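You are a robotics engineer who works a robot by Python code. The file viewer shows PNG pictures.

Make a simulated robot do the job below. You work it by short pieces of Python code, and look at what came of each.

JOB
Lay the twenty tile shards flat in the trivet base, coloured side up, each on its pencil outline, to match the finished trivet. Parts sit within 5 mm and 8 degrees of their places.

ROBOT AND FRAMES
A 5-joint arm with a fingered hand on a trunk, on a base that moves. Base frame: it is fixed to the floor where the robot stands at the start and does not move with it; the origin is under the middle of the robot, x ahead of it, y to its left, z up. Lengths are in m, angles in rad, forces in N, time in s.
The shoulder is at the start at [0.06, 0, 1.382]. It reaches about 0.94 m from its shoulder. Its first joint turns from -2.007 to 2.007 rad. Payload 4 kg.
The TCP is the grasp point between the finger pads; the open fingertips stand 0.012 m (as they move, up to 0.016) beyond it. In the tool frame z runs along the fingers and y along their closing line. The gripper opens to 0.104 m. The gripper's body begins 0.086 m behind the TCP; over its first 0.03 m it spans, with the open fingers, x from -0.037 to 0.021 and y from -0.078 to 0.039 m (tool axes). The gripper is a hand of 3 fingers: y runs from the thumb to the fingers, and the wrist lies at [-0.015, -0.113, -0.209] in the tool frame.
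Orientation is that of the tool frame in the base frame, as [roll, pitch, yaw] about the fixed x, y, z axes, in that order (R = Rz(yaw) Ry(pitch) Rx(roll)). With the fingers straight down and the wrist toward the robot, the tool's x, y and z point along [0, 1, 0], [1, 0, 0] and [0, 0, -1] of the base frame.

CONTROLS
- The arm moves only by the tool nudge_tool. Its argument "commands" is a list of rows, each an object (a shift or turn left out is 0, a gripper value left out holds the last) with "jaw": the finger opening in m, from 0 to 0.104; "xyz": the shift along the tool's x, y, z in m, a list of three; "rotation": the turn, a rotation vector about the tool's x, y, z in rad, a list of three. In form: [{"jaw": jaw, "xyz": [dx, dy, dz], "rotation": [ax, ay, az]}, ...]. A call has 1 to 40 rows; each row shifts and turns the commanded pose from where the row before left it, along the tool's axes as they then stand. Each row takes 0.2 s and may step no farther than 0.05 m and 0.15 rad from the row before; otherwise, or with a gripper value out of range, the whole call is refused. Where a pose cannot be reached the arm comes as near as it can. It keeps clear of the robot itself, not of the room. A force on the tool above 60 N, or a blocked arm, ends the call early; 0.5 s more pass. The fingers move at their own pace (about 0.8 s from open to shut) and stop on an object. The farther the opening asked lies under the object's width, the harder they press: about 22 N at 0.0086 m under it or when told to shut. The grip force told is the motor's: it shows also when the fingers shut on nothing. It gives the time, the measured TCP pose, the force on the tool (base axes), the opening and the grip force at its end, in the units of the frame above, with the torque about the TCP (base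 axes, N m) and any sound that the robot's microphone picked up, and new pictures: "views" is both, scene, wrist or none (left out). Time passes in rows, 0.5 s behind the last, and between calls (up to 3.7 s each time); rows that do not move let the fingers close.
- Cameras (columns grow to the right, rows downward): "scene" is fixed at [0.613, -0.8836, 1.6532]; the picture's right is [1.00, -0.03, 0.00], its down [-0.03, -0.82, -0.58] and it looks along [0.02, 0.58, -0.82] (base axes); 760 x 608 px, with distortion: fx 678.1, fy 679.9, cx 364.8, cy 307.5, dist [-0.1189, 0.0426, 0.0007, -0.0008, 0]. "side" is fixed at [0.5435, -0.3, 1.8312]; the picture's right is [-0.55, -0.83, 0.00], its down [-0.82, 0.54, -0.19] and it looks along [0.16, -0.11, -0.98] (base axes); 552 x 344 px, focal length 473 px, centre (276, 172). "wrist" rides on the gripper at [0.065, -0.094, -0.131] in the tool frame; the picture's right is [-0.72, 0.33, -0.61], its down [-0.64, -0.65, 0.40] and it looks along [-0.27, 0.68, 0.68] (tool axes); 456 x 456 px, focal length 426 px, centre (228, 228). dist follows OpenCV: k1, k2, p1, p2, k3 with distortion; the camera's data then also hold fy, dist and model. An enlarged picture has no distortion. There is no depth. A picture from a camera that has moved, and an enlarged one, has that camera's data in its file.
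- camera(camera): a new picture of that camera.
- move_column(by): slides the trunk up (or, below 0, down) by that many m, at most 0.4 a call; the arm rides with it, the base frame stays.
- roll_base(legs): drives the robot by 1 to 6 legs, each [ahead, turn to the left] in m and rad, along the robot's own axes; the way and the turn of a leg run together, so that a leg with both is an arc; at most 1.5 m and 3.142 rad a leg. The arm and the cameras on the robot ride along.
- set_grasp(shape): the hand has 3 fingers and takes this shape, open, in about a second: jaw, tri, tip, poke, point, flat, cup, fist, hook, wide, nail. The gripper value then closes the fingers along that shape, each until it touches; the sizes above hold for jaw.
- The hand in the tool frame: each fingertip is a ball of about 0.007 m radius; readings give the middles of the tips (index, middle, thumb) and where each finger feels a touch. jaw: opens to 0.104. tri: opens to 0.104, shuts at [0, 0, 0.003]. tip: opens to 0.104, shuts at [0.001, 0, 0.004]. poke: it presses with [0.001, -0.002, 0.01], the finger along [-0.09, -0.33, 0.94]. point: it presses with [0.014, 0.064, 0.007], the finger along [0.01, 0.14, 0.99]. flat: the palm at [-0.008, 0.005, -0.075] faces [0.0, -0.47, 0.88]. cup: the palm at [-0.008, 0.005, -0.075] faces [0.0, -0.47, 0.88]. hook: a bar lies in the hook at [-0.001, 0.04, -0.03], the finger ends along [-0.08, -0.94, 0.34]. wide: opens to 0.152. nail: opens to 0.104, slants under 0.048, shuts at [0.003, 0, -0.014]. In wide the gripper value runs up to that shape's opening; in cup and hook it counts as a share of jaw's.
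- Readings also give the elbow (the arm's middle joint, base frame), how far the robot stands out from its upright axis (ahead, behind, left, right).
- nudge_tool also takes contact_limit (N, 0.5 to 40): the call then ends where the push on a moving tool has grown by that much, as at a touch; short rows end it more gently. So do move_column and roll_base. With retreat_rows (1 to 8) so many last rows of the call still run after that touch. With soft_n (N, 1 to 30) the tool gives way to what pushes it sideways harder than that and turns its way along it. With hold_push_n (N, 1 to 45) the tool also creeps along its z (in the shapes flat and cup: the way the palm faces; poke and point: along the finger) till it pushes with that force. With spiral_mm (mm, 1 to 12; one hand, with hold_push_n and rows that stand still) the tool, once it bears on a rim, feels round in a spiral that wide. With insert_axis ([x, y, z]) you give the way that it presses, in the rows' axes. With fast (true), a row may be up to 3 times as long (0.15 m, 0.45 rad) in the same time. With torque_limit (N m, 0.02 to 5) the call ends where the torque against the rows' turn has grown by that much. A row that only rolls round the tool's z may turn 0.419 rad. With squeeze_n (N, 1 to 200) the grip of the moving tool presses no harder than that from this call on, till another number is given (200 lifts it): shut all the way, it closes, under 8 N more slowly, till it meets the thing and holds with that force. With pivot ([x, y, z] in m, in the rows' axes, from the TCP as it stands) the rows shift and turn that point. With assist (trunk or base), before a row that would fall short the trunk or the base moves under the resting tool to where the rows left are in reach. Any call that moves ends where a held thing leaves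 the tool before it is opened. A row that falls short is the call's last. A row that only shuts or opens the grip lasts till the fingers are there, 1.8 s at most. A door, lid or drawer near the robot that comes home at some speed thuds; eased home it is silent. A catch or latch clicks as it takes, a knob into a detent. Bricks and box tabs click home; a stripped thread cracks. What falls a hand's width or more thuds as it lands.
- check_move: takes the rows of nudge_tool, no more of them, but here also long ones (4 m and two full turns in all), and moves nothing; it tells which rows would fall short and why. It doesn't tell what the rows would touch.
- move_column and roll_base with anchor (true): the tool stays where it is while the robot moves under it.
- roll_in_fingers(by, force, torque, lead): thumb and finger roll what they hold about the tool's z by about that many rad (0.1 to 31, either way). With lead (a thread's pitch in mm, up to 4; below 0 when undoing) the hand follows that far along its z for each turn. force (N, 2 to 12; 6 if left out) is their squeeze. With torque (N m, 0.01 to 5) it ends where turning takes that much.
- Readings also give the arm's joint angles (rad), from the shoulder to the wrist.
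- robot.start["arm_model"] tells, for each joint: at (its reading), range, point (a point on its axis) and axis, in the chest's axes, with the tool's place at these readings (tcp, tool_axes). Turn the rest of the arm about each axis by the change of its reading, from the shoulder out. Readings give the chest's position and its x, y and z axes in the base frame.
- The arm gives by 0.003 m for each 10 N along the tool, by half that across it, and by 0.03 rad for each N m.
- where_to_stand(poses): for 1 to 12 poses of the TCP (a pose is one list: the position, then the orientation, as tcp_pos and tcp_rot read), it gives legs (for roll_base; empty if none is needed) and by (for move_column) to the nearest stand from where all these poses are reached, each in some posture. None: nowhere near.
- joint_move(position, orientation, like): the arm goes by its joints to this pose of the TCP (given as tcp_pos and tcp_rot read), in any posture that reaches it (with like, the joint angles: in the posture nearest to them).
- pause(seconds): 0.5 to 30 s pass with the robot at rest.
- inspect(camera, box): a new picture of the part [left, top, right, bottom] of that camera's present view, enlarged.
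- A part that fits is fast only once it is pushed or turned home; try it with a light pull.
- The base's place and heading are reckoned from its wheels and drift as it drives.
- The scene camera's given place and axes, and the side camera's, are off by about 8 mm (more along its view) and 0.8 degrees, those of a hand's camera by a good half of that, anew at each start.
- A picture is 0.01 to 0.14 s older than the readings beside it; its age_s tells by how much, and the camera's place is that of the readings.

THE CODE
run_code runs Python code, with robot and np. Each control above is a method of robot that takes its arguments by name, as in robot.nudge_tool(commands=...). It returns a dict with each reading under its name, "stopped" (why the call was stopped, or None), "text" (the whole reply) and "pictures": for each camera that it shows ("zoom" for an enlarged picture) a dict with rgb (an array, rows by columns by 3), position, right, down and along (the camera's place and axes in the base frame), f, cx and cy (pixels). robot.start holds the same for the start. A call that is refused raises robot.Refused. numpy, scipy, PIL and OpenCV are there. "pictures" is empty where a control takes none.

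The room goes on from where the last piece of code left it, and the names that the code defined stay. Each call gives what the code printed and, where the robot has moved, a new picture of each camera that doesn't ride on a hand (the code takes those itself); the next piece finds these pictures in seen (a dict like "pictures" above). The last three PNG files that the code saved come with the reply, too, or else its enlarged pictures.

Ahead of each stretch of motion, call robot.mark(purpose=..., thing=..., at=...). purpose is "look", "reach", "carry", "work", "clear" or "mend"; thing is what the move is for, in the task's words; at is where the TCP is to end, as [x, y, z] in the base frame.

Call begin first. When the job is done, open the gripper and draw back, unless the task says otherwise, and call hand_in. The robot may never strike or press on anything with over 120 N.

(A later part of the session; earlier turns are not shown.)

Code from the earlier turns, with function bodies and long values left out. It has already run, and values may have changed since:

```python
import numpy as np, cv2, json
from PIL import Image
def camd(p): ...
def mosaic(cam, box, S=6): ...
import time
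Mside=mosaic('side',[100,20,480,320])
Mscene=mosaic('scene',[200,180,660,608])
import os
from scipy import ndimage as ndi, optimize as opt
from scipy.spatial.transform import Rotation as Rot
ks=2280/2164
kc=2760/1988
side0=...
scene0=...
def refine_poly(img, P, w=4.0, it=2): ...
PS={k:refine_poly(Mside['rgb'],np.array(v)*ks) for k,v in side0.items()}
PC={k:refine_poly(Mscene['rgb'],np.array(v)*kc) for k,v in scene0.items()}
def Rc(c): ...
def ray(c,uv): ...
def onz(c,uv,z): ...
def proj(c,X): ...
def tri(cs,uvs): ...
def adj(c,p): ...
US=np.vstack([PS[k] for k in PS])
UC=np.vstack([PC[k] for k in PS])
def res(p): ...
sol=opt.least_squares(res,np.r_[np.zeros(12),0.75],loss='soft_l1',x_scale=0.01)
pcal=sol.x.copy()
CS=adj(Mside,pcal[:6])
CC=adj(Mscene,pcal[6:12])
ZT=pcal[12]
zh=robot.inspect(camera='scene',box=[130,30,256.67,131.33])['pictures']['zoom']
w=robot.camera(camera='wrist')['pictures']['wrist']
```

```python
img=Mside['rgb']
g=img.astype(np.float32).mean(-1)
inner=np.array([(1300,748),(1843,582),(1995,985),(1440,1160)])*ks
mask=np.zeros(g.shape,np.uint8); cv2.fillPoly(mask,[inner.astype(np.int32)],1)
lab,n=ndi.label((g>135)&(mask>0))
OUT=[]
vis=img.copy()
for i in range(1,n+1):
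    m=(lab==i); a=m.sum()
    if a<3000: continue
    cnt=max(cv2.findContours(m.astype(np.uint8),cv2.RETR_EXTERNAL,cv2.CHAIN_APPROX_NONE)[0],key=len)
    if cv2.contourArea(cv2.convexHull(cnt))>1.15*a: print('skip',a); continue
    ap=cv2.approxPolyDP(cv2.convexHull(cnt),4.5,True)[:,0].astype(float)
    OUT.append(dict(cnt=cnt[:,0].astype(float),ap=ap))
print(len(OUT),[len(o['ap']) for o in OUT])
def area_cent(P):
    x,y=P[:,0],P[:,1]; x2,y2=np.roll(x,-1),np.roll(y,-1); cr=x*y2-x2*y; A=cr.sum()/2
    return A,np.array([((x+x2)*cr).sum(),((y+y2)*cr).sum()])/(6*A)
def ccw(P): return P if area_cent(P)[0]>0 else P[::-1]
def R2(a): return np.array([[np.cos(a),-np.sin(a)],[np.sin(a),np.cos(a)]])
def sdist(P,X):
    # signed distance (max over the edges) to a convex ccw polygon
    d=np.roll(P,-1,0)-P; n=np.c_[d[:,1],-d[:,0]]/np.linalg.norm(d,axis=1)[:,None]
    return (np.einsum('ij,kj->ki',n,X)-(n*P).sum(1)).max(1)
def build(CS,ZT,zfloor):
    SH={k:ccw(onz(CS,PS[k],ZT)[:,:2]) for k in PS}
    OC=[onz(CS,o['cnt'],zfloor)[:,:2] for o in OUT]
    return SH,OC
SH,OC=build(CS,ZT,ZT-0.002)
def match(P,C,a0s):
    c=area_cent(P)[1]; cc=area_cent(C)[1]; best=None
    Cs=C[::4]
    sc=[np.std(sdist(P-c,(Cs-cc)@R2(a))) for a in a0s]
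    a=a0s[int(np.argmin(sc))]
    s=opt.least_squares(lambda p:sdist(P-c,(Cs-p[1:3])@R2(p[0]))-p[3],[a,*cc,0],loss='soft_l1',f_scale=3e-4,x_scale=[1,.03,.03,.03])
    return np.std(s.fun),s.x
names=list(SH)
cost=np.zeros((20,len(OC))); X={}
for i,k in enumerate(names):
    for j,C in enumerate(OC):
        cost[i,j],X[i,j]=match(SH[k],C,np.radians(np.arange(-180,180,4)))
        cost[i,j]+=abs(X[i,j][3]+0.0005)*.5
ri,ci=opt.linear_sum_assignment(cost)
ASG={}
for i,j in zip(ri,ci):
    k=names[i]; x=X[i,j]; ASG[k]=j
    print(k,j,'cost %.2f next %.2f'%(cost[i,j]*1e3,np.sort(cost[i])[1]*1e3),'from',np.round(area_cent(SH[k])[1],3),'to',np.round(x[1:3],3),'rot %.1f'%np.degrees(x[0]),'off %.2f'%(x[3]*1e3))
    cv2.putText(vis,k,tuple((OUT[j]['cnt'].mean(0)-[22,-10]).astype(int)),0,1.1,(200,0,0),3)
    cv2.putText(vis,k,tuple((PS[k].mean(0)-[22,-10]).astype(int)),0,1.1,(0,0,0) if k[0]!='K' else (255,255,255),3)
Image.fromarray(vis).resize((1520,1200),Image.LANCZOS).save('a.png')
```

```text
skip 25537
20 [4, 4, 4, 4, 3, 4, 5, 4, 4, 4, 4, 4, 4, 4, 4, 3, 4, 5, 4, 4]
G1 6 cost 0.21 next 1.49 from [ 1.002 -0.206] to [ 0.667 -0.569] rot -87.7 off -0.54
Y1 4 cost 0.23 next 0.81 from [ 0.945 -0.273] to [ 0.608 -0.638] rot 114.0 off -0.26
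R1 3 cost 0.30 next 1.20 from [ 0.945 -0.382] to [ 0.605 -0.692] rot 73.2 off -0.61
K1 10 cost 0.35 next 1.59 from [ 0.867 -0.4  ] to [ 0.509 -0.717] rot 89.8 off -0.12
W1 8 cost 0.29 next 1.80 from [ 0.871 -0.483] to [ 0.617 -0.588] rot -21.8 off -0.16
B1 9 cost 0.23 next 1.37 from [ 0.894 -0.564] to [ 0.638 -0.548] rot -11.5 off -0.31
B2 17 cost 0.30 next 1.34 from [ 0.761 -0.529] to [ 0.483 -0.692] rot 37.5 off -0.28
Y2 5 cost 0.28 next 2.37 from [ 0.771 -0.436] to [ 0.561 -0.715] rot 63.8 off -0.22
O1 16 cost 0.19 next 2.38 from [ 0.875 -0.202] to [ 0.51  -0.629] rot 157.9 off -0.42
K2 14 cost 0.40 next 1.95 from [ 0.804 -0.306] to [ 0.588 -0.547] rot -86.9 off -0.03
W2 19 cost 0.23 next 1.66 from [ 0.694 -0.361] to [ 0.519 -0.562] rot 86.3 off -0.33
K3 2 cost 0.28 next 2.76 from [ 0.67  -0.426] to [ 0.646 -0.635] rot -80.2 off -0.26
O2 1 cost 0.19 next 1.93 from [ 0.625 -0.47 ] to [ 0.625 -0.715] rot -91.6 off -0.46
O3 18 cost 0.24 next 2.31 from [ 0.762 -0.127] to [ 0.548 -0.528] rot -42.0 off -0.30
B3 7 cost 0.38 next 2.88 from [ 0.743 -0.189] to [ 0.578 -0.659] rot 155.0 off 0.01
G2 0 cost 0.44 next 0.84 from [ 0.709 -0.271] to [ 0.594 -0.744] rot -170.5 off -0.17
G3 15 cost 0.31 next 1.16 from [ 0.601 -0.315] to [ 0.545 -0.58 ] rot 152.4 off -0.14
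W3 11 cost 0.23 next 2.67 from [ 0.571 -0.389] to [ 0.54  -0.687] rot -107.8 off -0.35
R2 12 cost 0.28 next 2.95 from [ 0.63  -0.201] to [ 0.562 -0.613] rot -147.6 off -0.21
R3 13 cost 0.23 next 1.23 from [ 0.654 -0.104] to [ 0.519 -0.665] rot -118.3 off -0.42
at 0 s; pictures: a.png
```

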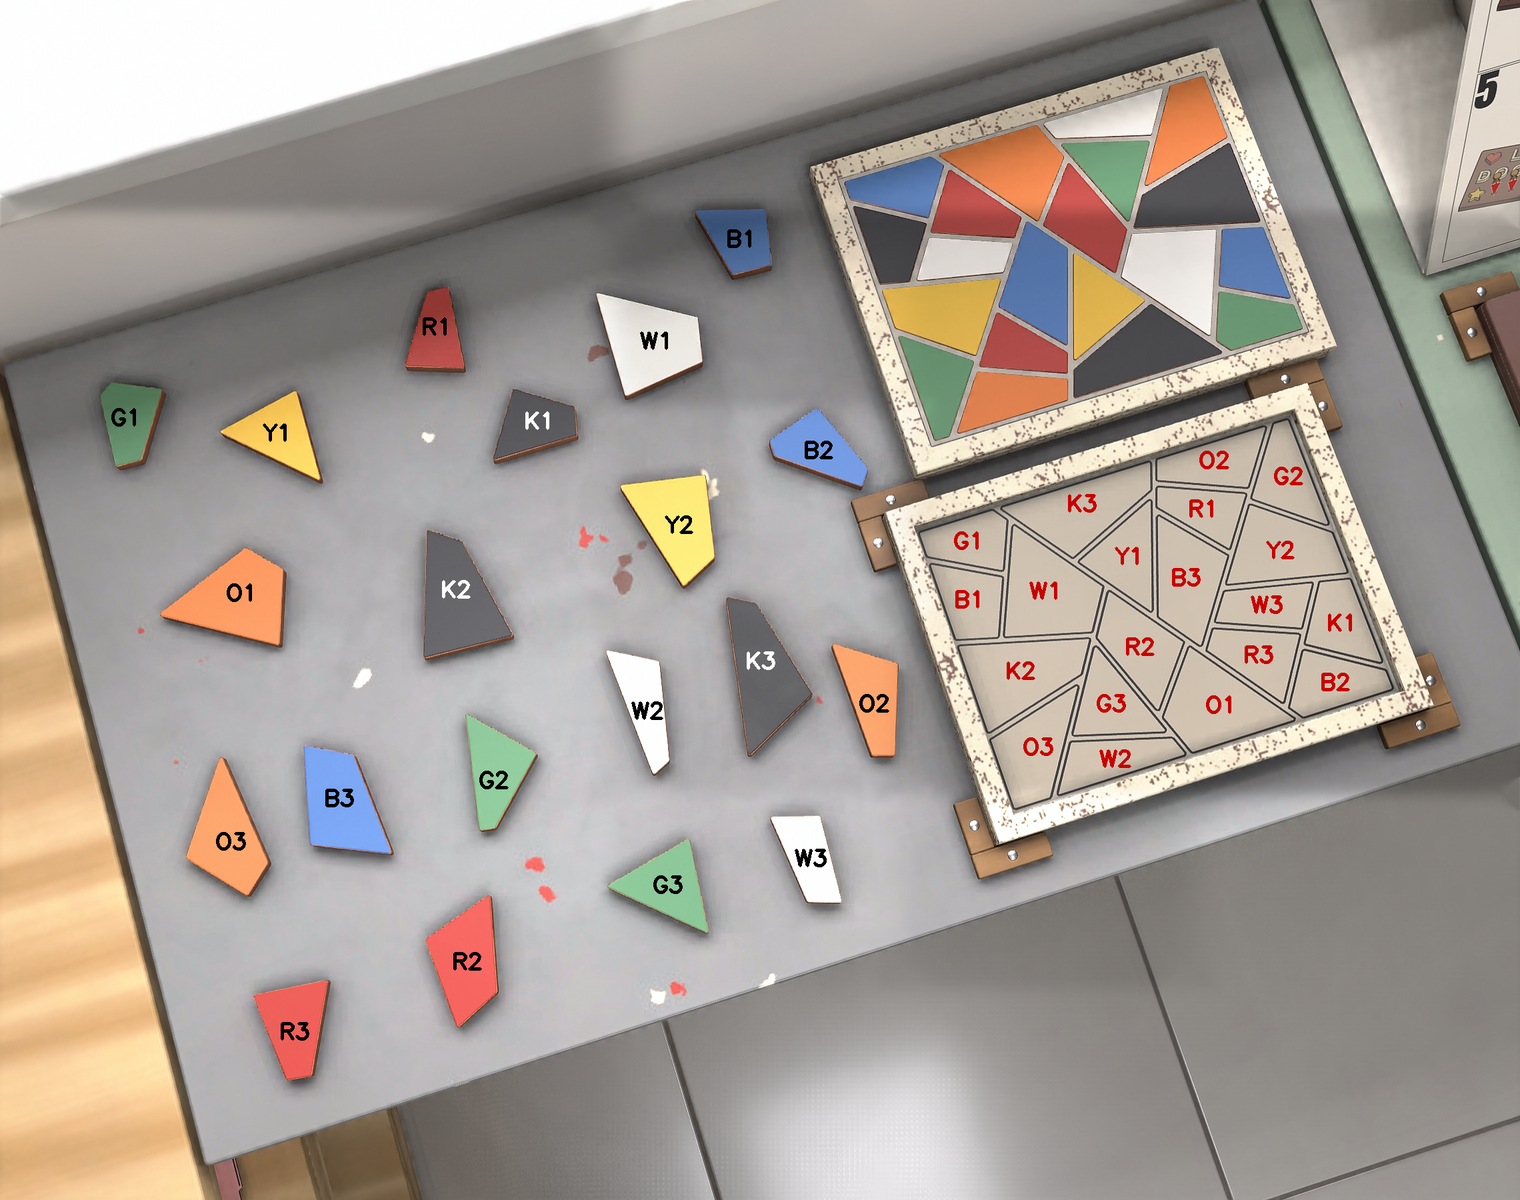

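```python
for rot in ([0,0,0.15],[0,0,0.5],[0,0,-1.5],[0,0,3.1],[0,0.6*1.5,0.8*1.5]):
    r=robot.check_move(commands=[{'rotation':rot}]); print(rot,r['text'],'\n',{k:v for k,v in r.items() if k not in('text','pictures')},'\n')
for yaw in (1.574,1.574-0.6,1.574-1.2,1.574-3.14,1.574+0.6):
    r=robot.where_to_stand(poses=[[0.62,-0.47,0.80,3.1416,0,yaw]]); print(yaw,r['text'])
```

```text
[0, 0, 0.15] would fall short: row 1 (row 1: joint 3 at its end (1 is at the shoulder); short by 0.001 m and 0.14 rad; no clear posture reaches the last pose from here; with assist the robot looks for a place from which the rows are in reach)
fingertips at the last pose, as now bent (base frame): [[0.393, 0.015, 0.951], [0.391, -0.002, 0.95], [0.276, 0.026, 0.952]] 
 {'stopped': None, 'would fall short': 'row 1 (row 1: joint 3 at its end (1 is at the shoulder); short by 0.001 m and 0.14 rad; no clear posture reaches the last pose from here; with assist the robot looks for a place from which the rows are in reach)', 'fingertips at the last pose, as now bent (base frame)': [[0.393, 0.015, 0.951], [0.391, -0.002, 0.95], [0.276, 0.026, 0.952]]} 

[0, 0, 0.5] would fall short: row 1 (row 1: joint 3 at its end (1 is at the shoulder); short by 0.001 m and 0.471 rad; no clear posture reaches the last pose from here; with assist the robot looks for a place from which the rows are in reach)
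fingertips at the last pose, as now bent (base frame): [[0.388, -0.005, 0.951], [0.381, -0.021, 0.95], [0.283, 0.045, 0.952]] 
 {'stopped': None, 'would fall short': 'row 1 (row 1: joint 3 at its end (1 is at the shoulder); short by 0.001 m and 0.471 rad; no clear posture reaches the last pose from here; with assist the robot looks for a place from which the rows are in reach)', 'fingertips at the last pose, as now bent (base frame)': [[0.388, -0.005, 0.951], [0.381, -0.021, 0.95], [0.283, 0.045, 0.952]]} 

[0, 0, -1.5] would fall short: row 1 (row 1: joint 3 at its end (1 is at the shoulder); short by 0.001 m and 1.484 rad; no clear posture reaches the last pose from here; with assist the robot looks for a place from which the rows are in reach)
fingertips at the last pose, as now bent (base frame): [[0.333, 0.076, 0.951], [0.35, 0.075, 0.95], [0.33, -0.042, 0.951]] 
 {'stopped': None, 'would fall short': 'row 1 (row 1: joint 3 at its end (1 is at the shoulder); short by 0.001 m and 1.484 rad; no clear posture reaches the last pose from here; with assist the robot looks for a place from which the rows are in reach)', 'fingertips at the last pose, as now bent (base frame)': [[0.333, 0.076, 0.951], [0.35, 0.075, 0.95], [0.33, -0.042, 0.951]]} 

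[0, 0, 3.1] would fall short: row 1 (row 1: joint 3 at its end (1 is at the shoulder); short by 0.001 m and 3.089 rad; no clear posture reaches the last pose from here; with assist the robot looks for a place from which the rows are in reach)
fingertips at the last pose, as now bent (base frame): [[0.277, 0.009, 0.951], [0.275, 0.026, 0.95], [0.393, 0.02, 0.952]] 
 {'stopped': None, 'would fall short': 'row 1 (row 1: joint 3 at its end (1 is at the shoulder); short by 0.001 m and 3.089 rad; no clear posture reaches the last pose from here; with assist the robot looks for a place from which the rows are in reach)', 'fingertips at the last pose, as now bent (base frame)': [[0.277, 0.009, 0.951], [0.275, 0.026, 0.95], [0.393, 0.02, 0.952]]} 

[0, 0.8999999999999999, 1.2000000000000002] would fall short: row 1 (row 1: joint 3 at its end (1 is at the shoulder); short by 0.002 m and 1.204 rad; no clear posture reaches the last pose from here; it does with the tool turned by [-0.105, 0.209, 0.122] rad about the base axes; with assist the robot looks for a place from which the rows are in reach)
fingertips at the last pose, as now bent (base frame): [[0.364, -0.027, 0.929], [0.352, -0.028, 0.918], [0.311, 0.065, 0.979]] 
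 {'stopped': None, 'would fall short': 'row 1 (row 1: joint 3 at its end (1 is at the shoulder); short by 0.002 m and 1.204 rad; no clear posture reaches the last pose from here; it does with the tool turned by [-0.105, 0.209, 0.122] rad about the base axes; with assist the robot looks for a place from which the rows are in reach)', 'fingertips at the last pose, as now bent (base frame)': [[0.364, -0.027, 0.929], [0.352, -0.028, 0.918], [0.311, 0.065, 0.979]]} 

1.574 legs: None
by: None
0.9740000000000001 legs: [[0.0, -1.107], [0.1677, 0.0], [0.0, 1.107]]
by: -0.1
0.3740000000000001 legs: None
by: None
-1.566 legs: None
by: None
2.174 legs: None
by: None
at 0 s; pictures: scene, side
```

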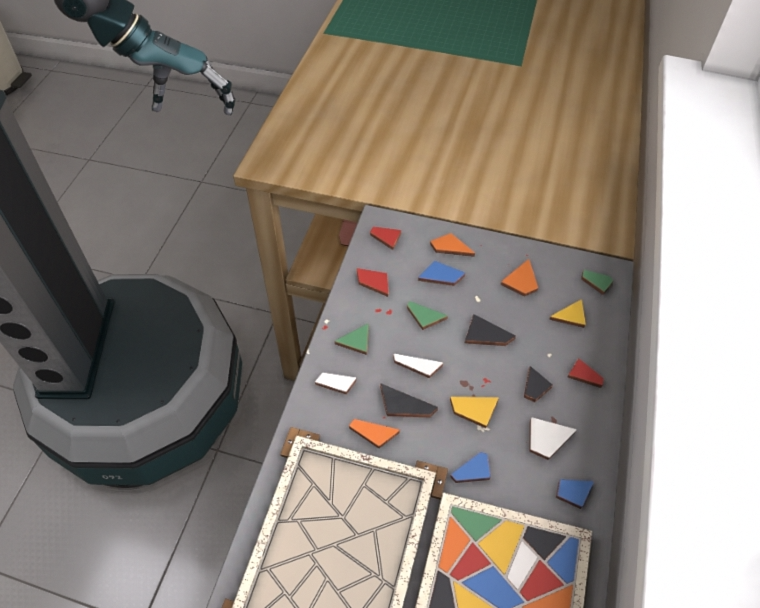

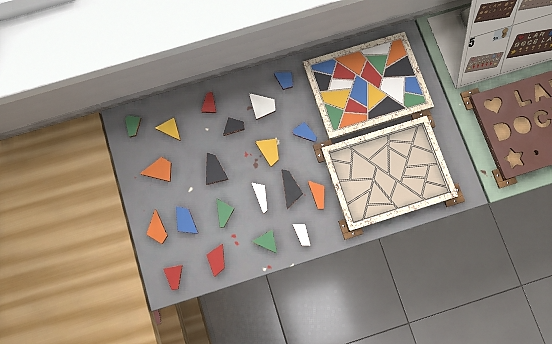

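```python
def T2(a,b): 
    X,e=tri([CS,CC],[np.array(a)*ks,np.array(b)*kc]); return np.round(X,4),e
print('ZT',ZT)
print('mat corner FL',T2((295,1658),(716,108)))
print('mat corner BL',T2((8,520),(1896,348)))
print('spot',T2((609,622),(1518,759)),T2((516,964),(1202,514)),T2((936,1418),(547,611)),T2((761,1230),(817,570)))
print('rim',T2((1260,731),(1021,1268)),T2((1420,1199),(415,1105)),T2((1300,748),(971,1295)))
print('fin rim',T2((1306,677),(1054,1357)),T2((1153,238),(1720,1538)))
# outline centres in both cameras
gi=Mscene['rgb'].astype(np.float32).mean(-1)
lab2,n2=ndi.label(gi>135)
for k in ['O3','K2','B1','W1','G3','R2','Y1','O1','B3','K3']:
    C=OUT[ASG[k]]['cnt']; cs=area_cent(C)[1]
    uv=proj(CC,onz(CS,cs,ZT))[0].astype(int); m=lab2==lab2[uv[1],uv[0]]
    c2=max(cv2.findContours(m.astype(np.uint8),cv2.RETR_EXTERNAL,cv2.CHAIN_APPROX_NONE)[0],key=len)[:,0].astype(float)
    f=lambda z: area_cent(onz(CS,C,z[0])[:,:2])[1]-area_cent(onz(CC,c2,z[0])[:,:2])[1]
    s_=opt.least_squares(f,[ZT]); print(k,'floor-ZT %.2f'%((s_.x[0]-ZT)*1e3),np.round(s_.fun*1e3,2))
print('wood top corner',onz(CC,np.array([(145,0)])*kc,ZT-.008),'leg foot',onz(CC,np.array([(365,858),(410,868),(432,800)])*kc,0))
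z=robot.inspect(camera='side',box=[380,0,552,200])['pictures']['zoom']; Image.fromarray(z['rgb']).save('a.png')
z=robot.inspect(camera='scene',box=[0,200,330,500])['pictures']['zoom']; Image.fromarray(z['rgb']).save('b.png'); zb=z
z=robot.inspect(camera='scene',box=[520,0,760,400])['pictures']['zoom']; Image.fromarray(z['rgb']).save('c.png'); zc=z
```

```text
ZT 0.7757835838187738
mat corner FL (array([ 0.6186, -0.0232,  0.7658]), [array([-1. , -1.3]), array([-2.2,  0.1])])
mat corner BL (array([ 1.0747, -0.1618,  0.7683]), [array([-1. , -1.5]), array([-2.2,  0.5])])
spot (array([ 0.8974, -0.3445,  0.7663]), [array([-0.1, -0.1]), array([ 0., -0.])]) (array([ 0.7978, -0.2367,  0.7674]), [array([-0., -0.]), array([-0.1, -0.1])]) (array([ 0.5544, -0.2765,  0.7669]), [array([0.5, 0.5]), array([ 0.6, -0.2])]) (array([ 0.6535, -0.26  ,  0.7673]), [array([0.3, 0.3]), array([ 0.4, -0.2])])
rim (array([ 0.7065, -0.5361,  0.7828]), [array([-0.6, -0.9]), array([-1.9,  0.2])]) (array([ 0.5174, -0.4791,  0.7838]), [array([1. , 0.9]), array([ 1.7, -0.3])]) (array([ 0.6909, -0.5451,  0.7842]), [array([0.3, 0.3]), array([ 0.6, -0.1])])
fin rim (array([ 0.7144, -0.5645,  0.7828]), [array([-0.6, -0.9]), array([-2. ,  0.2])]) (array([ 0.9047, -0.6217,  0.7833]), [array([-0.3, -0.6]), array([-1. ,  0.2])])
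O3 floor-ZT 0.86 [-0.04 -0.  ]
K2 floor-ZT 0.98 [-0.02 -0.  ]
B1 floor-ZT 1.03 [-0.05 -0.  ]
W1 floor-ZT 1.10 [-0.07 -0.01]
G3 floor-ZT 1.07 [-0.03 -0.  ]
R2 floor-ZT 1.06 [-0.08 -0.01]
Y1 floor-ZT 1.02 [-0.06 -0.01]
O1 floor-ZT 1.02 [-0.04 -0.01]
B3 floor-ZT 1.06 [-0.08 -0.01]
K3 floor-ZT 1.00 [-0.17 -0.02]
wood top corner [[0.37558965 0.04281047 0.76778358]] leg foot [[0.39146088 0.05935552 0.        ]
 [0.42081998 0.0515637  0.        ]
 [0.43276156 0.10207993 0.        ]]
at 0 s; pictures: a.png, b.png, c.png
```

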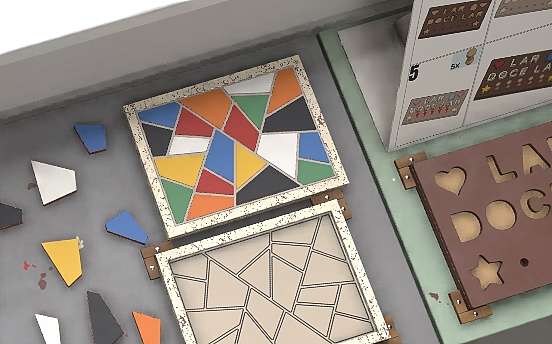

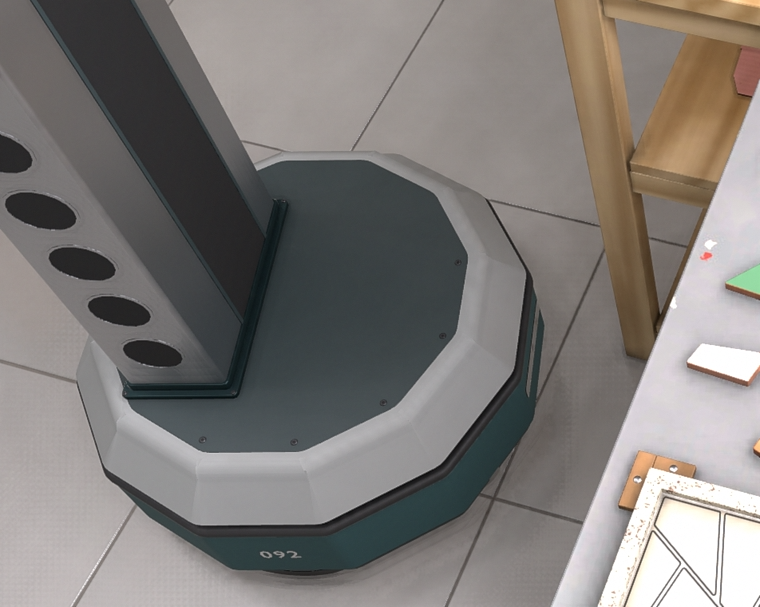

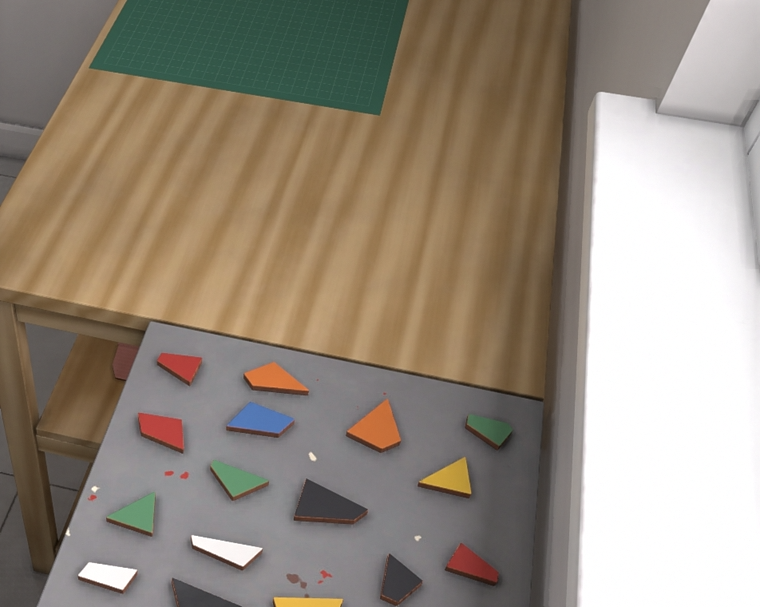

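```python
def withcal(z,p): return adj(camd(z),p)
def plane(c,a,b):
    d=ray(c,[a,b]); n=np.cross(d[0],d[1]); n/=np.linalg.norm(n); return n,n@c['position']
n1,d1=plane(CS,np.array([0,278])*ks,np.array([985,0])*ks)
zc2=withcal(zc,pcal[6:12]); n2_,d2=plane(zc2,(597,95),(578,607))
O_T=np.array([0.6186,-0.0232]); ev=np.array([1.0747,-0.1618])-O_T; print(np.linalg.norm(ev)); ev/=np.linalg.norm(ev); eu=np.array([ev[1],-ev[0]])
print(np.degrees(np.arctan2(ev[1],ev[0])))
uvf=lambda X:np.c_[(np.atleast_2d(X)[:,:2]-O_T)@eu,(np.atleast_2d(X)[:,:2]-O_T)@ev]
for u in (0.1,0.5):
    X=np.linalg.solve(np.array([n1,n2_,[eu[0],eu[1],0]]),[d1,d2,u+eu@O_T]); print('sill top edge',uvf(X),X[2])
print('leaflet foot',uvf(onz(CS,np.array([(2030,390),(1868,0)])*ks,0.77)))
print('wood',uvf(np.array([[0.3756,0.0428],[0.391,0.059],[0.42,0.0516]])))
# arm model
AM=robot.start['arm_model']; JI=[0,1,3,5,6]
AT=np.array(AM['at'])[JI]; PT=np.array(AM['point'])[JI]; AX=np.array(AM['axis'])[JI]; AX/=np.linalg.norm(AX,axis=1)[:,None]; RG=np.array(AM['range'])[JI]
R0=np.array(AM['tool_axes']).T; U_,_,V_=np.linalg.svd(R0); R0=U_@V_; P0=np.array(AM['tcp'])
def fk(q):
    R=np.eye(3); t=np.zeros(3); pts=[]
    for i in range(5):
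        pts.append(R@PT[i]+t)
        Ri=Rot.from_rotvec(AX[i]*(q[i]-AT[i])).as_matrix()
        t=t+R@(PT[i]-Ri@PT[i]); R=R@Ri
    return R@P0+t,R@R0,pts
A_T=R0.T@AX[4]; W_T=R0.T@(PT[3]-P0)
print('roll axis in tool',A_T,'wrist in tool',W_T, 'roll pt',R0.T@(PT[4]-P0))
q=np.array(robot.start['joint angles'])[JI]; p,R,_=fk(q); print(p+robot.start['chest position'],Rot.from_matrix(R).as_euler('xyz'))
print(np.linalg.norm(PT[2]-PT[1]),np.linalg.norm(PT[3]-PT[2]))
for k in names:
    P=SH[k]; d=np.roll(P,-1,0)-P; n=np.c_[d[:,1],-d[:,0]]/np.linalg.norm(d,axis=1)[:,None]
    print(k,'area %.0f'%(area_cent(P)[0]*1e6),'edges',np.round(np.linalg.norm(d,axis=1)*1e3),'normals',np.round(np.degrees(np.arctan2(n[:,1],n[:,0]))),'widths',np.round([np.ptp(P@a)*1e3 for a in n]))
```

```text
0.47669400038179627
-16.903015939021024
sill top edge [[0.1        0.43915446]] 1.0345391208514836
sill top edge [[0.5        0.44299574]] 1.0245778376133214
leaflet foot [[0.82155008 0.27912172]
 [0.82039865 0.46572763]]
wood [[ 0.00750419 -0.25169165]
 [-0.01247354 -0.24166715]
 [-0.01382505 -0.21176843]]
roll axis in tool [7.48684220e-07 6.01782032e-01 7.98660370e-01] wrist in tool [-0.01505363 -0.11342692 -0.20926331] roll pt [-0.01506151 -0.07132937 -0.15336066]
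[0.33523801 0.01782358 0.95352207] [-3.14146962e+00 -3.13954351e-03  1.57377869e+00]
0.3413614067231385 0.35655863472926863
G1 area 1220 edges [44. 15. 45. 31. 10.] normals [  71.  158. -138.  -42.   20.] widths [36. 51. 34. 49. 44.]
Y1 area 1380 edges [57. 50. 67.] normals [-107.   -4.  120.] widths [49. 55. 41.]
R1 area 1146 edges [35. 51. 12. 49.] normals [ 143. -112.  -30.   41.] widths [49. 34. 50. 34.]
K1 area 1234 edges [50. 17. 37. 44.] normals [ 164. -119.  -51.   42.] widths [38. 49. 44. 43.]
W1 area 2393 edges [49. 27. 62. 66.] normals [ 171. -118.  -49.   72.] widths [65. 58. 57. 53.]
B1 area 1266 edges [24. 35. 42. 46.] normals [ 161. -119.  -34.   85.] widths [45. 42. 41. 37.]
B2 area 1315 edges [ 9. 54. 11. 47. 33.] normals [  64.  126. -145.  -86.    1.] widths [53. 35. 58. 38. 53.]
Y2 area 2045 edges [24. 49. 50. 70.] normals [-171. -118.  -27.   88.] widths [68. 50. 63. 45.]
O1 area 2266 edges [44. 25. 62. 72.] normals [-124.  -64.    5.  132.] widths [70. 58. 58. 50.]
K2 area 2288 edges [51. 62. 21. 74.] normals [160. -96. -53.  56.] widths [72. 49. 70. 49.]
W2 area 1251 edges [11. 57. 31. 76.] normals [-175. -118.  -46.   77.] widths [72. 29. 63. 26.]
K3 area 2205 edges [50. 61. 17. 91.] normals [-170.  -94.  -44.   63.] widths [73. 48. 87. 40.]
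O2 area 1385 edges [13. 52. 39. 67.] normals [ 146. -127.  -52.   75.] widths [64. 38. 54. 31.]
O3 area 1763 edges [41. 21. 67. 60.] normals [ 115. -154.  -98.   40.] widths [58. 55. 40. 45.]
B3 area 1910 edges [45. 59. 28. 55.] normals [ 140. -101.  -45.   62.] widths [54. 39. 53. 44.]
G2 area 1367 edges [ 8. 48. 46. 66.] normals [ 149. -153.  -64.   64.] widths [65. 46. 52. 37.]
G3 area 1325 edges [53. 53. 62.] normals [-113.   -4.  121.] widths [50. 50. 43.]
W3 area 1096 edges [19. 49. 27. 51.] normals [ 144. -110.  -33.   79.] widths [47. 27. 48. 25.]
R2 area 1658 edges [28. 53. 43. 50.] normals [-173. -119.    1.   78.] widths [48. 37. 49. 42.]
R3 area 1319 edges [13. 51. 42. 49.] normals [ 154. -132.  -23.   81.] widths [49. 39. 48. 40.]
at 0 s; pictures: none, as the robot has not moved
```

```python
Bm=np.array([[0,1,0],[1,0,0],[0,0,-1.]])
def Rz(a): return Rot.from_rotvec([0,0,a]).as_matrix()
def Ry(a): return Rot.from_rotvec([0,a,0]).as_matrix()
def Rx(a): return Rot.from_rotvec([a,0,0]).as_matrix()
def Rtool(psi,th,be=0.): return Rz(psi)@Bm@Rx(be)@Ry(th)
wrap=lambda a:(a+np.pi)%(2*np.pi)-np.pi
L1,L2=0.34136,0.35656
def psi_for(p,th,S,rev=False):
    al=np.arctan2(p[1]-S[1],p[0]-S[0]); off=np.arctan2(A_T[2]*np.sin(th),A_T[1]); r=np.pi if rev else 0
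    for _ in range(8):
        w=p+Rtool(al-off+r,th)@W_T; al=np.arctan2(w[1]-S[1],w[0]-S[0])
    return wrap(al-off+r),w
def reach_ok(p,th,S,rev,mar=0.008):
    psi,w=psi_for(p,th,S,rev); h=np.hypot(*(w-S)[:2]); dz=w[2]-S[2]; D=np.hypot(h,dz)
    if D>L1+L2-mar or D<0.285: return False
    fe=np.arctan2(dz,h)-np.arccos((L2**2+D**2-L1**2)/(2*L2*D))
    ae=-np.arcsin(A_T[2]*np.cos(th)); ae=-np.pi-ae if rev else ae
    q6=(fe-np.radians(6))-ae
    if abs(q6)>1.97: return False
    if rev and abs(th)<np.radians(7.5): return False
    if rev:
        u,v=uvf(w)[0]
        if v>0.38 or (u>0.76 and v>0.21): return False
    return True
RB=0.007
def contact(P,o,d):
    # ball centre coming in along -d on the line o+t d
    best=-1
    for i in range(len(P)):
        a,b=P[i],P[(i+1)%len(P)]; e=b-a; l=np.linalg.norm(e); e=e/l; n=np.array([e[1],-e[0]])
        if n@d>0.2:
            t=(RB+n@(a-o))/(n@d); s_=(o+t*d-a)@e
            if 0<=s_<=l: return t,n,min(s_,l-s_),i
    return None
def grasp_info(P,phi,off):
    d=np.array([np.cos(phi),np.sin(phi)]); o=off*np.array([-d[1],d[0]])
    a=contact(P,o,d); b=contact(P,o,-d)
    if a is None or b is None: return None
    c1=o+a[0]*d-RB*a[1]; c2=o-b[0]*d-RB*b[1]; u=(c1-c2)/np.linalg.norm(c1-c2)
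    g=max(np.arccos(min(1,a[1]@u)),np.arccos(min(1,-b[1]@u)))
    return dict(phi=phi,off=off,mid=o+d*(a[0]-b[0])/2,w=a[0]+b[0]-2*RB,g=g,mar=min(a[2],b[2]),com=abs(u[0]*c1[1]-u[1]*c1[0]),edges=(a[3],b[3]),n=(a[1],b[1]))
P0S={k:SH[k]-area_cent(SH[k])[1] for k in names}
def gtable(P):
    T={}
    for ph in range(0,180,2):
        best=None
        for off in np.arange(-0.010,0.0101,0.001):
            g=grasp_info(P,np.radians(ph),off)
            if g is None or g['mar']<0.0045 or g['g']>np.radians(29): continue
            g['cost']=(np.degrees(g['g'])/25)**2*.6+(g['com']/0.008)**2*.3+max(0,0.008-g['mar'])/0.004*.4
            if best is None or g['cost']<best['cost']: best=g
        if best: T[ph]=best
    return T
GT={k:gtable(P0S[k]) for k in names}
for k in names:
    ks_=sorted(GT[k]); runs=[]; 
    for a in ks_:
        if runs and a-runs[-1][-1]==2: runs[-1].append(a)
        else: runs.append([a])
    print(k,[(r_[0],r_[-1],'g%.0f'%min(np.degrees(GT[k][a]['g']) for a in r_),'w%.0f'%(GT[k][r_[len(r_)//2]]['w']*1e3)) for r_ in runs])
TG={k:X[i,ASG[k]] for i,k in enumerate(names)} if isinstance(X,dict) else None
print(TG is None)
```

```text
G1 [(20, 28, 'g16', 'w34'), (48, 66, 'g15', 'w27'), (134, 156, 'g10', 'w47')]
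Y1 [(94, 100, 'g24', 'w32'), (148, 148, 'g28', 'w35')]
R1 [(44, 64, 'g14', 'w25'), (132, 158, 'g5', 'w48')]
K1 [(38, 66, 'g10', 'w41'), (138, 154, 'g18', 'w31')]
W1 [(48, 84, 'g6', 'w52'), (144, 158, 'g21', 'w48')]
B1 [(62, 84, 'g13', 'w33'), (138, 170, 'g8', 'w39')]
B2 [(10, 26, 'g17', 'w52'), (102, 118, 'g16', 'w28'), (154, 154, 'g29', 'w31')]
Y2 [(0, 0, 'g29', 'w60'), (64, 86, 'g14', 'w36'), (164, 178, 'g19', 'w58')]
O1 [(28, 32, 'g26', 'w50'), (108, 140, 'g8', 'w48'), (158, 160, 'g27', 'w44')]
K2 [(60, 80, 'g14', 'w36'), (138, 154, 'g17', 'w66')]
W2 [(56, 82, 'g9', 'w20'), (158, 162, 'g26', 'w64')]
K3 [(36, 36, 'g28', 'w39'), (62, 86, 'g13', 'w32'), (162, 164, 'g28', 'w72')]
O2 [(52, 76, 'g11', 'w26'), (102, 102, 'g28', 'w29'), (140, 152, 'g13', 'w56')]
O3 [(16, 32, 'g8', 'w45'), (56, 66, 'g22', 'w35'), (90, 106, 'g17', 'w36')]
B3 [(56, 84, 'g9', 'w34'), (134, 158, 'g3', 'w53')]
G2 [(38, 52, 'g19', 'w29'), (90, 92, 'g26', 'w36')]
G3 [(94, 96, 'g27', 'w41'), (148, 148, 'g28', 'w34')]
W3 [(60, 90, 'g5', 'w22'), (150, 166, 'g7', 'w49')]
R2 [(0, 8, 'g3', 'w47'), (56, 84, 'g9', 'w33'), (164, 178, 'g11', 'w48')]
R3 [(56, 72, 'g17', 'w29'), (140, 170, 'g2', 'w48')]
True
at 0 s; pictures: none, as the robot has not moved
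```

```python
TG={}
for k in names:
    _,x=match(SH[k],onz(CS,OUT[ASG[k]]['cnt'],ZT+0.001)[:,:2],np.radians(np.arange(-180,180,4))); TG[k]=x
CEN={k:area_cent(SH[k])[1] for k in names}
THM=40
def window(p,S,rev,lo=-THM,hi=THM+4):
    ths=np.radians(np.arange(lo,hi+1,2)); o=[(psi_for(p,t,S,rev)[0],t) for t in ths if reach_ok(p,t,S,rev)]
    if not o: return {}
    o=np.array(o); ps=np.degrees(np.unwrap(o[:,0]))[::-1]; tt=o[::-1,1]
    return {int(a)%360:np.interp(a,ps,tt) for a in np.arange(np.ceil(ps[0]/2)*2,ps[-1],2)}
import heapq
def plan(k,S,flips=True,gt=None,Sq=None,maxg=4):
    gt=gt or GT[k]; Sq=S if Sq is None else Sq
    p=np.r_[CEN[k],ZT]; q=np.r_[TG[k][1:3],ZT+0.012]
    Wp=[window(p,S,r) for r in((0,1) if flips else (0,))]; Wq=[window(q,Sq,r) for r in((0,1) if flips else (0,))]
    D=int(round(np.degrees(TG[k][0])/2))*2
    pq=[(0,0,0,0,[])]; seen_=set(); cnt=0
    while pq:
        c,_,rho,fl,path=heapq.heappop(pq)
        if rho is None: return c,path
        if (rho,fl) in seen_ or len(path)>=maxg: continue
        seen_.add((rho,fl)); nb={}
        for ph,g in gt.items():
            for sg in(0,180):
                for f,W in enumerate(Wp):
                    a=(ph+sg+rho)%360
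                    if a not in W: continue
                    c1=c+1+g['cost']+(f!=fl)*.6+.15*(W[a]/.7)**4
                    for b,tb in W.items():
                        tw=(b-a+180)%360-180; c2=c1+(abs(tw)>2)*(.2+abs(tw)/80*(.2+g['cost']*.5))+.1*(tb/.7)**4
                        st=(ph+sg,f,round(np.degrees(W[a])),round(np.degrees(tb)),tw)
                        r2=(rho+tw)%360
                        if (r2,f) not in nb or nb[r2,f][0]>c2: nb[r2,f]=(c2,st)
                        e=(ph+sg+D)%360
                        for f2,V in enumerate(Wq):
                            if e in V and abs(V[e]-tb)<0.03:
                                c3=c2+(f!=f2)*.6+f2*.6+.2*(tb/.7)**2+g['cost']*.5
                                if None not in nb or nb[None][0]>c3: nb[None]=(c3,st+('P%d'%f2,))
        for key,(c2,st) in nb.items():
            cnt+=1; heapq.heappush(pq,(c2,cnt,None if key is None else key[0],0 if key is None else key[1],path+[st]))
    return 99,[]
Sof=lambda u,v,z:np.r_[O_T+u*eu+v*ev,z]
US_=[0.37,0.45,0.55,0.65,0.75,0.85]
t0=time.time(); PL={}
for k in names:
    row=[]
    for u in US_:
        for fl in(0,1):
            PL[k,u,fl]=plan(k,Sof(u,-0.26,1.14),fl)
        row.append('%4.1f(%d)/%4.1f(%d)'%(PL[k,u,0][0],len(PL[k,u,0][1]),PL[k,u,1][0],len(PL[k,u,1][1])))
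    print(k,' '.join(row))
print(time.time()-t0)
```

```text
G1  2.7(1)/ 2.7(1)  2.0(1)/ 2.0(1) 99.0(0)/99.0(0) 99.0(0)/99.0(0) 99.0(0)/99.0(0) 99.0(0)/99.0(0)
Y1 99.0(0)/99.0(0) 99.0(0)/99.0(0) 99.0(0)/99.0(0) 99.0(0)/99.0(0) 99.0(0)/99.0(0) 99.0(0)/99.0(0)
R1  3.9(2)/ 3.9(2)  3.9(2)/ 3.9(2)  4.1(2)/ 3.9(1)  5.3(2)/ 3.4(1) 99.0(0)/99.0(0) 99.0(0)/99.0(0)
K1  4.2(2)/ 4.2(2)  4.1(2)/ 4.1(2)  4.3(2)/ 3.2(1) 99.0(0)/ 2.9(1) 99.0(0)/ 3.1(1)  5.7(2)/ 4.0(1)
W1  1.6(1)/ 1.6(1)  1.6(1)/ 1.6(1)  1.9(1)/ 1.9(1)  2.4(1)/ 2.4(1)  2.0(1)/ 2.0(1)  1.6(1)/ 1.6(1)
B1  1.1(1)/ 1.1(1)  1.1(1)/ 1.1(1)  1.4(1)/ 1.4(1)  1.5(1)/ 1.5(1)  2.0(1)/ 2.0(1)  2.8(1)/ 2.8(1)
B2  2.1(1)/ 2.1(1)  3.1(1)/ 3.1(1) 99.0(0)/ 5.6(2) 99.0(0)/ 5.7(2) 99.0(0)/ 6.0(2)  4.5(2)/ 4.5(2)
Y2  4.3(2)/ 4.3(2)  4.2(2)/ 4.2(2)  4.2(2)/ 4.2(2)  4.4(2)/ 4.4(2)  4.4(2)/ 4.4(2)  3.2(1)/ 3.2(1)
O1  4.5(2)/ 3.7(1)  6.4(3)/ 3.7(1) 99.0(0)/ 3.8(1) 99.0(0)/ 3.5(1) 99.0(0)/99.0(0) 99.0(0)/99.0(0)
K2  4.8(2)/ 4.8(2)  5.0(2)/ 5.0(2)  4.8(2)/ 4.8(2)  2.4(1)/ 2.4(1)  2.0(1)/ 2.0(1)  2.1(1)/ 2.1(1)
W2  5.7(3)/ 5.3(2) 99.0(0)/ 5.3(2) 99.0(0)/ 5.3(2) 99.0(0)/ 3.5(1)  6.6(3)/ 4.8(2)  5.2(2)/ 5.2(2)
K3  4.3(2)/ 4.3(2)  3.7(1)/ 3.7(1)  3.6(1)/ 3.6(1)  3.7(1)/ 3.7(1)  2.5(1)/ 2.5(1)  1.9(1)/ 1.9(1)
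O2  4.4(2)/ 4.4(2)  4.5(2)/ 4.5(2)  4.3(2)/ 4.3(2)  2.7(1)/ 2.7(1)  1.7(1)/ 1.7(1)  1.7(1)/ 1.7(1)
O3  2.2(1)/ 2.2(1) 99.0(0)/99.0(0) 99.0(0)/99.0(0)  2.0(1)/ 2.0(1)  2.0(1)/ 2.0(1) 99.0(0)/99.0(0)
B3  4.5(2)/ 3.1(1)  3.8(2)/ 3.6(1)  3.4(2)/ 3.4(2)  3.7(2)/ 3.7(2)  6.3(3)/ 3.3(1) 99.0(0)/99.0(0)
G2  4.6(2)/ 4.6(2)  4.5(2)/ 4.5(2)  4.8(2)/ 4.8(2) 99.0(0)/99.0(0) 99.0(0)/99.0(0) 99.0(0)/99.0(0)
G3 99.0(0)/ 3.7(1) 99.0(0)/99.0(0) 99.0(0)/99.0(0) 99.0(0)/99.0(0) 99.0(0)/99.0(0) 99.0(0)/99.0(0)
W3 99.0(0)/ 4.9(2) 99.0(0)/ 5.0(2)  4.8(2)/ 4.8(2)  2.1(1)/ 2.1(1)  1.6(1)/ 1.6(1)  1.8(1)/ 1.8(1)
R2  3.0(2)/ 3.0(2)  3.2(2)/ 3.2(2) 99.0(0)/99.0(0)  4.9(2)/ 3.2(1)  4.9(2)/ 3.0(1)  5.0(2)/ 3.1(1)
R3  1.8(1)/ 1.8(1)  1.8(1)/ 1.8(1) 99.0(0)/ 7.0(3) 99.0(0)/ 7.2(3)  4.6(2)/ 4.6(2) 99.0(0)/99.0(0)
93.60642457008362
at 0 s; pictures: none, as the robot has not moved
```

```python
def show(r,keys=('time_s','tcp_pos','tcp_rot','wrist_force','ft_torque','gripper_width','gripper_force','fingertips','joint angles','stopped')):
    print('; '.join('%s %s'%(k,r.get(k)) for k in keys))
tgt=O_T+0.385*eu-0.32*ev; ch=np.linalg.norm(tgt); cd=np.arctan2(tgt[1],tgt[0]); ph=np.radians(-22)-cd
legs=[[0,float(cd-ph)],[float(ch*ph/np.sin(ph)),float(2*ph)]]; print(tgt,legs)
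robot.mark(purpose='reach',thing='tile shards',at=[float(tgt[0]+0.317),float(tgt[1]-0.109),0.954])
r=robot.set_grasp(shape='tip'); print(r['text']); r_tip0=r
zh0=robot.inspect(camera='scene',box=[130,30,256.67,131.33])['pictures']['zoom']; Image.fromarray(zh0['rgb']).save('a.png')
r=robot.roll_base(legs=legs); print(r['text'])
```

```text
[ 0.20048482 -0.29852652] [[0, -1.574825619509693], [0.3817614275497188, 1.1908531840709407]]
time_s: 0.9
tcp_pos: [0.3351, 0.0176, 0.9538]
tcp_rot: [3.14, -0.003, 1.574]
wrist_force: [-0.3, 0.4, 0.0]
ft_torque: [0.01, 0.03, 0.01]
gripper_width: 0.0986
gripper_force: 0.0
shape: tip
fingertips: [[0.0004, 0.0583, 0.0031], [-0.0092, -0.0025, -0.0419], [-0.0005, -0.0591, 0.002]]
joint angles: [-0.007, 1.175, 0.0, 2.559, 0.0, -1.236, 0.005]
elbow: [0.3865, 0.0022, 1.4774]
trunk travel left (down, up): [-0.895, 0.095]
robot x, y, heading: [-0.0011, -0.0003, 0.002]
stands out: [0.457, 0.286, 0.326, 0.326]
chest position: [0.0007, 0.0007, 1.3817]
chest axes: [[1.0, 0.0, 0.0], [0.0, 1.0, -0.0001], [0.0, 0.0001, 1.0]]
time_s: 8.4
tcp_pos: [0.5052, -0.4203, 0.9523]
tcp_rot: [3.142, -0.005, 1.16]
wrist_force: [-0.9, -0.1, 0.6]
ft_torque: [0.01, 0.0, 0.03]
gripper_width: 0.0985
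gripper_force: 0.2
shape: tip
fingertips: [[0.0, 0.0578, 0.002], [-0.0088, -0.003, -0.0469], [-0.0006, -0.0596, 0.0018]]
joint angles: [-0.009, 1.176, 0.0, 2.557, 0.0, -1.237, 0.007]
elbow: [0.5503, -0.4548, 1.4788]
trunk travel left (down, up): [-0.895, 0.095]
robot x, y, heading: [0.1942, -0.3037, -0.409]
stands out: [0.458, 0.286, 0.326, 0.326]
chest position: [0.1935, -0.3025, 1.3826]
chest axes: [[0.9162, -0.4007, -0.0002], [0.4007, 0.9162, -0.0002], [0.0003, 0.0001, 1.0]]
cut short: leg 2
at 8 s; pictures: scene, side, a.png
```

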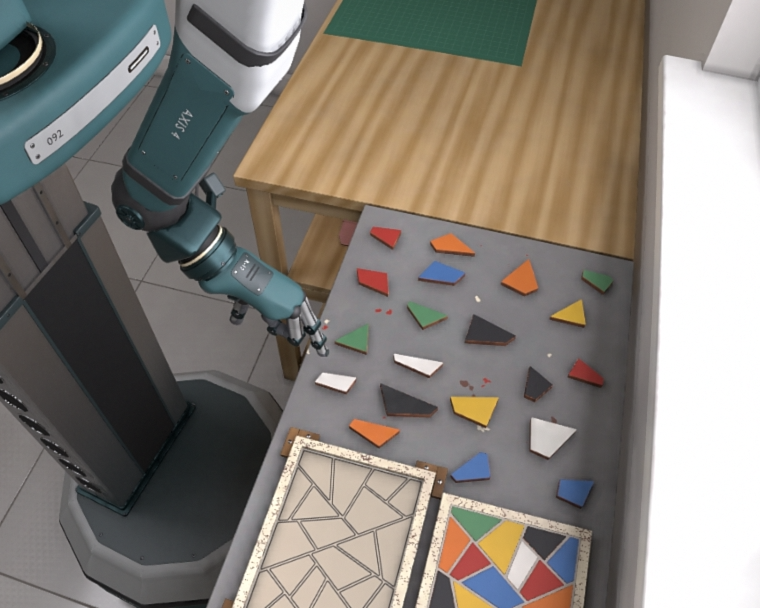

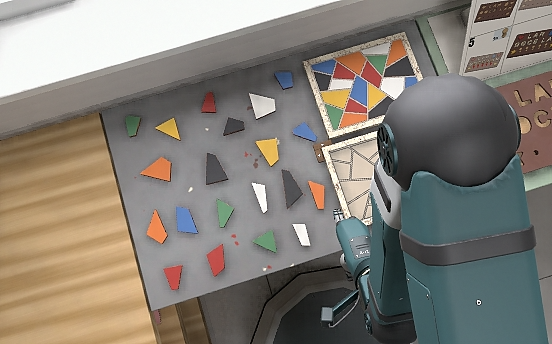

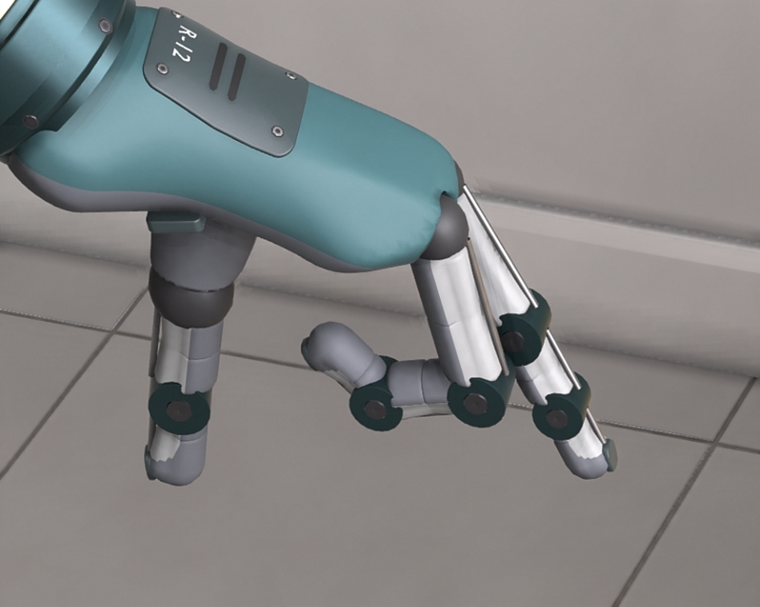

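```python
print(r['stopped'],[k for k in r if k not in robot.start]); r_st=r
def Rof(r): return Rot.from_euler('xyz',r['tcp_rot']).as_matrix()
def tips(r): return np.array(r['tcp_pos'])+np.array(r['fingertips'])@Rof(r).T
BASE={'side':camd(robot.start['pictures']['side']),'scene':camd(robot.start['pictures']['scene'])}
def rawpix(cam,X,cal):
    c=adj(BASE[cam],cal[:6] if cam=='side' else cal[6:12]); return proj(c,X)
def zoomat(cam,X,S=6):
    H,W=(344,552) if cam=='side' else (608,760)
    uv=rawpix(cam,X,pcal)[0]; bw,bh=W/S,H/S
    l=float(np.clip(uv[0]-bw/2,0,W-bw)); t=float(np.clip(uv[1]-bh/2,0,H-bh))
    z=robot.inspect(camera=cam,box=[l,t,l+bw,t+bh])['pictures']['zoom']; d=camd(z); d['rgb']=z['rgb']; d['cam']=cam; return d
def cal(z,p=None):
    p=pcal if p is None else p
    return adj(z,p[:6] if z['cam']=='side' else p[6:12])
def drawtips(z,r,up=1):
    im=cv2.resize(z['rgb'],None,fx=up,fy=up,interpolation=cv2.INTER_CUBIC); c=cal(z)
    for X in tips(r):
        uv=(proj(c,X)[0]+.5)*up-.5; rad=up*c['f']*0.007/((X-c['position'])@c['along'])
        cv2.circle(im,(int(uv[0]*16),int(uv[1]*16)),int(rad*16),(255,0,255),1,cv2.LINE_AA,4)
    return im
T=tips(r); print(T)
za=zoomat('scene',(T[0]+T[2])/2); zb=zoomat('side',T[0])
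Image.fromarray(drawtips(za,r,2)).save('a.png'); Image.fromarray(drawtips(zb,r,2)).save('b.png')
w=robot.camera(camera='wrist')['pictures']['wrist']; Image.fromarray(w['rgb']).resize((912,912),Image.BICUBIC).save('c.png')
z0=camd(zh0); z0.update(rgb=zh0['rgb'],cam='scene'); print(proj(cal(z0),tips(r_tip0)))
```

```text
None ['cut short']
[[ 0.55819451 -0.44337222  0.95027648]
 [ 0.49885931 -0.42739237  0.99915663]
 [ 0.45032181 -0.39704101  0.9505213 ]]
[[579.70369106 478.82092254]
 [327.66295247 370.8042712 ]
 [169.64813889 483.75508727]]
at 8 s; pictures: a.png, b.png, c.png
```

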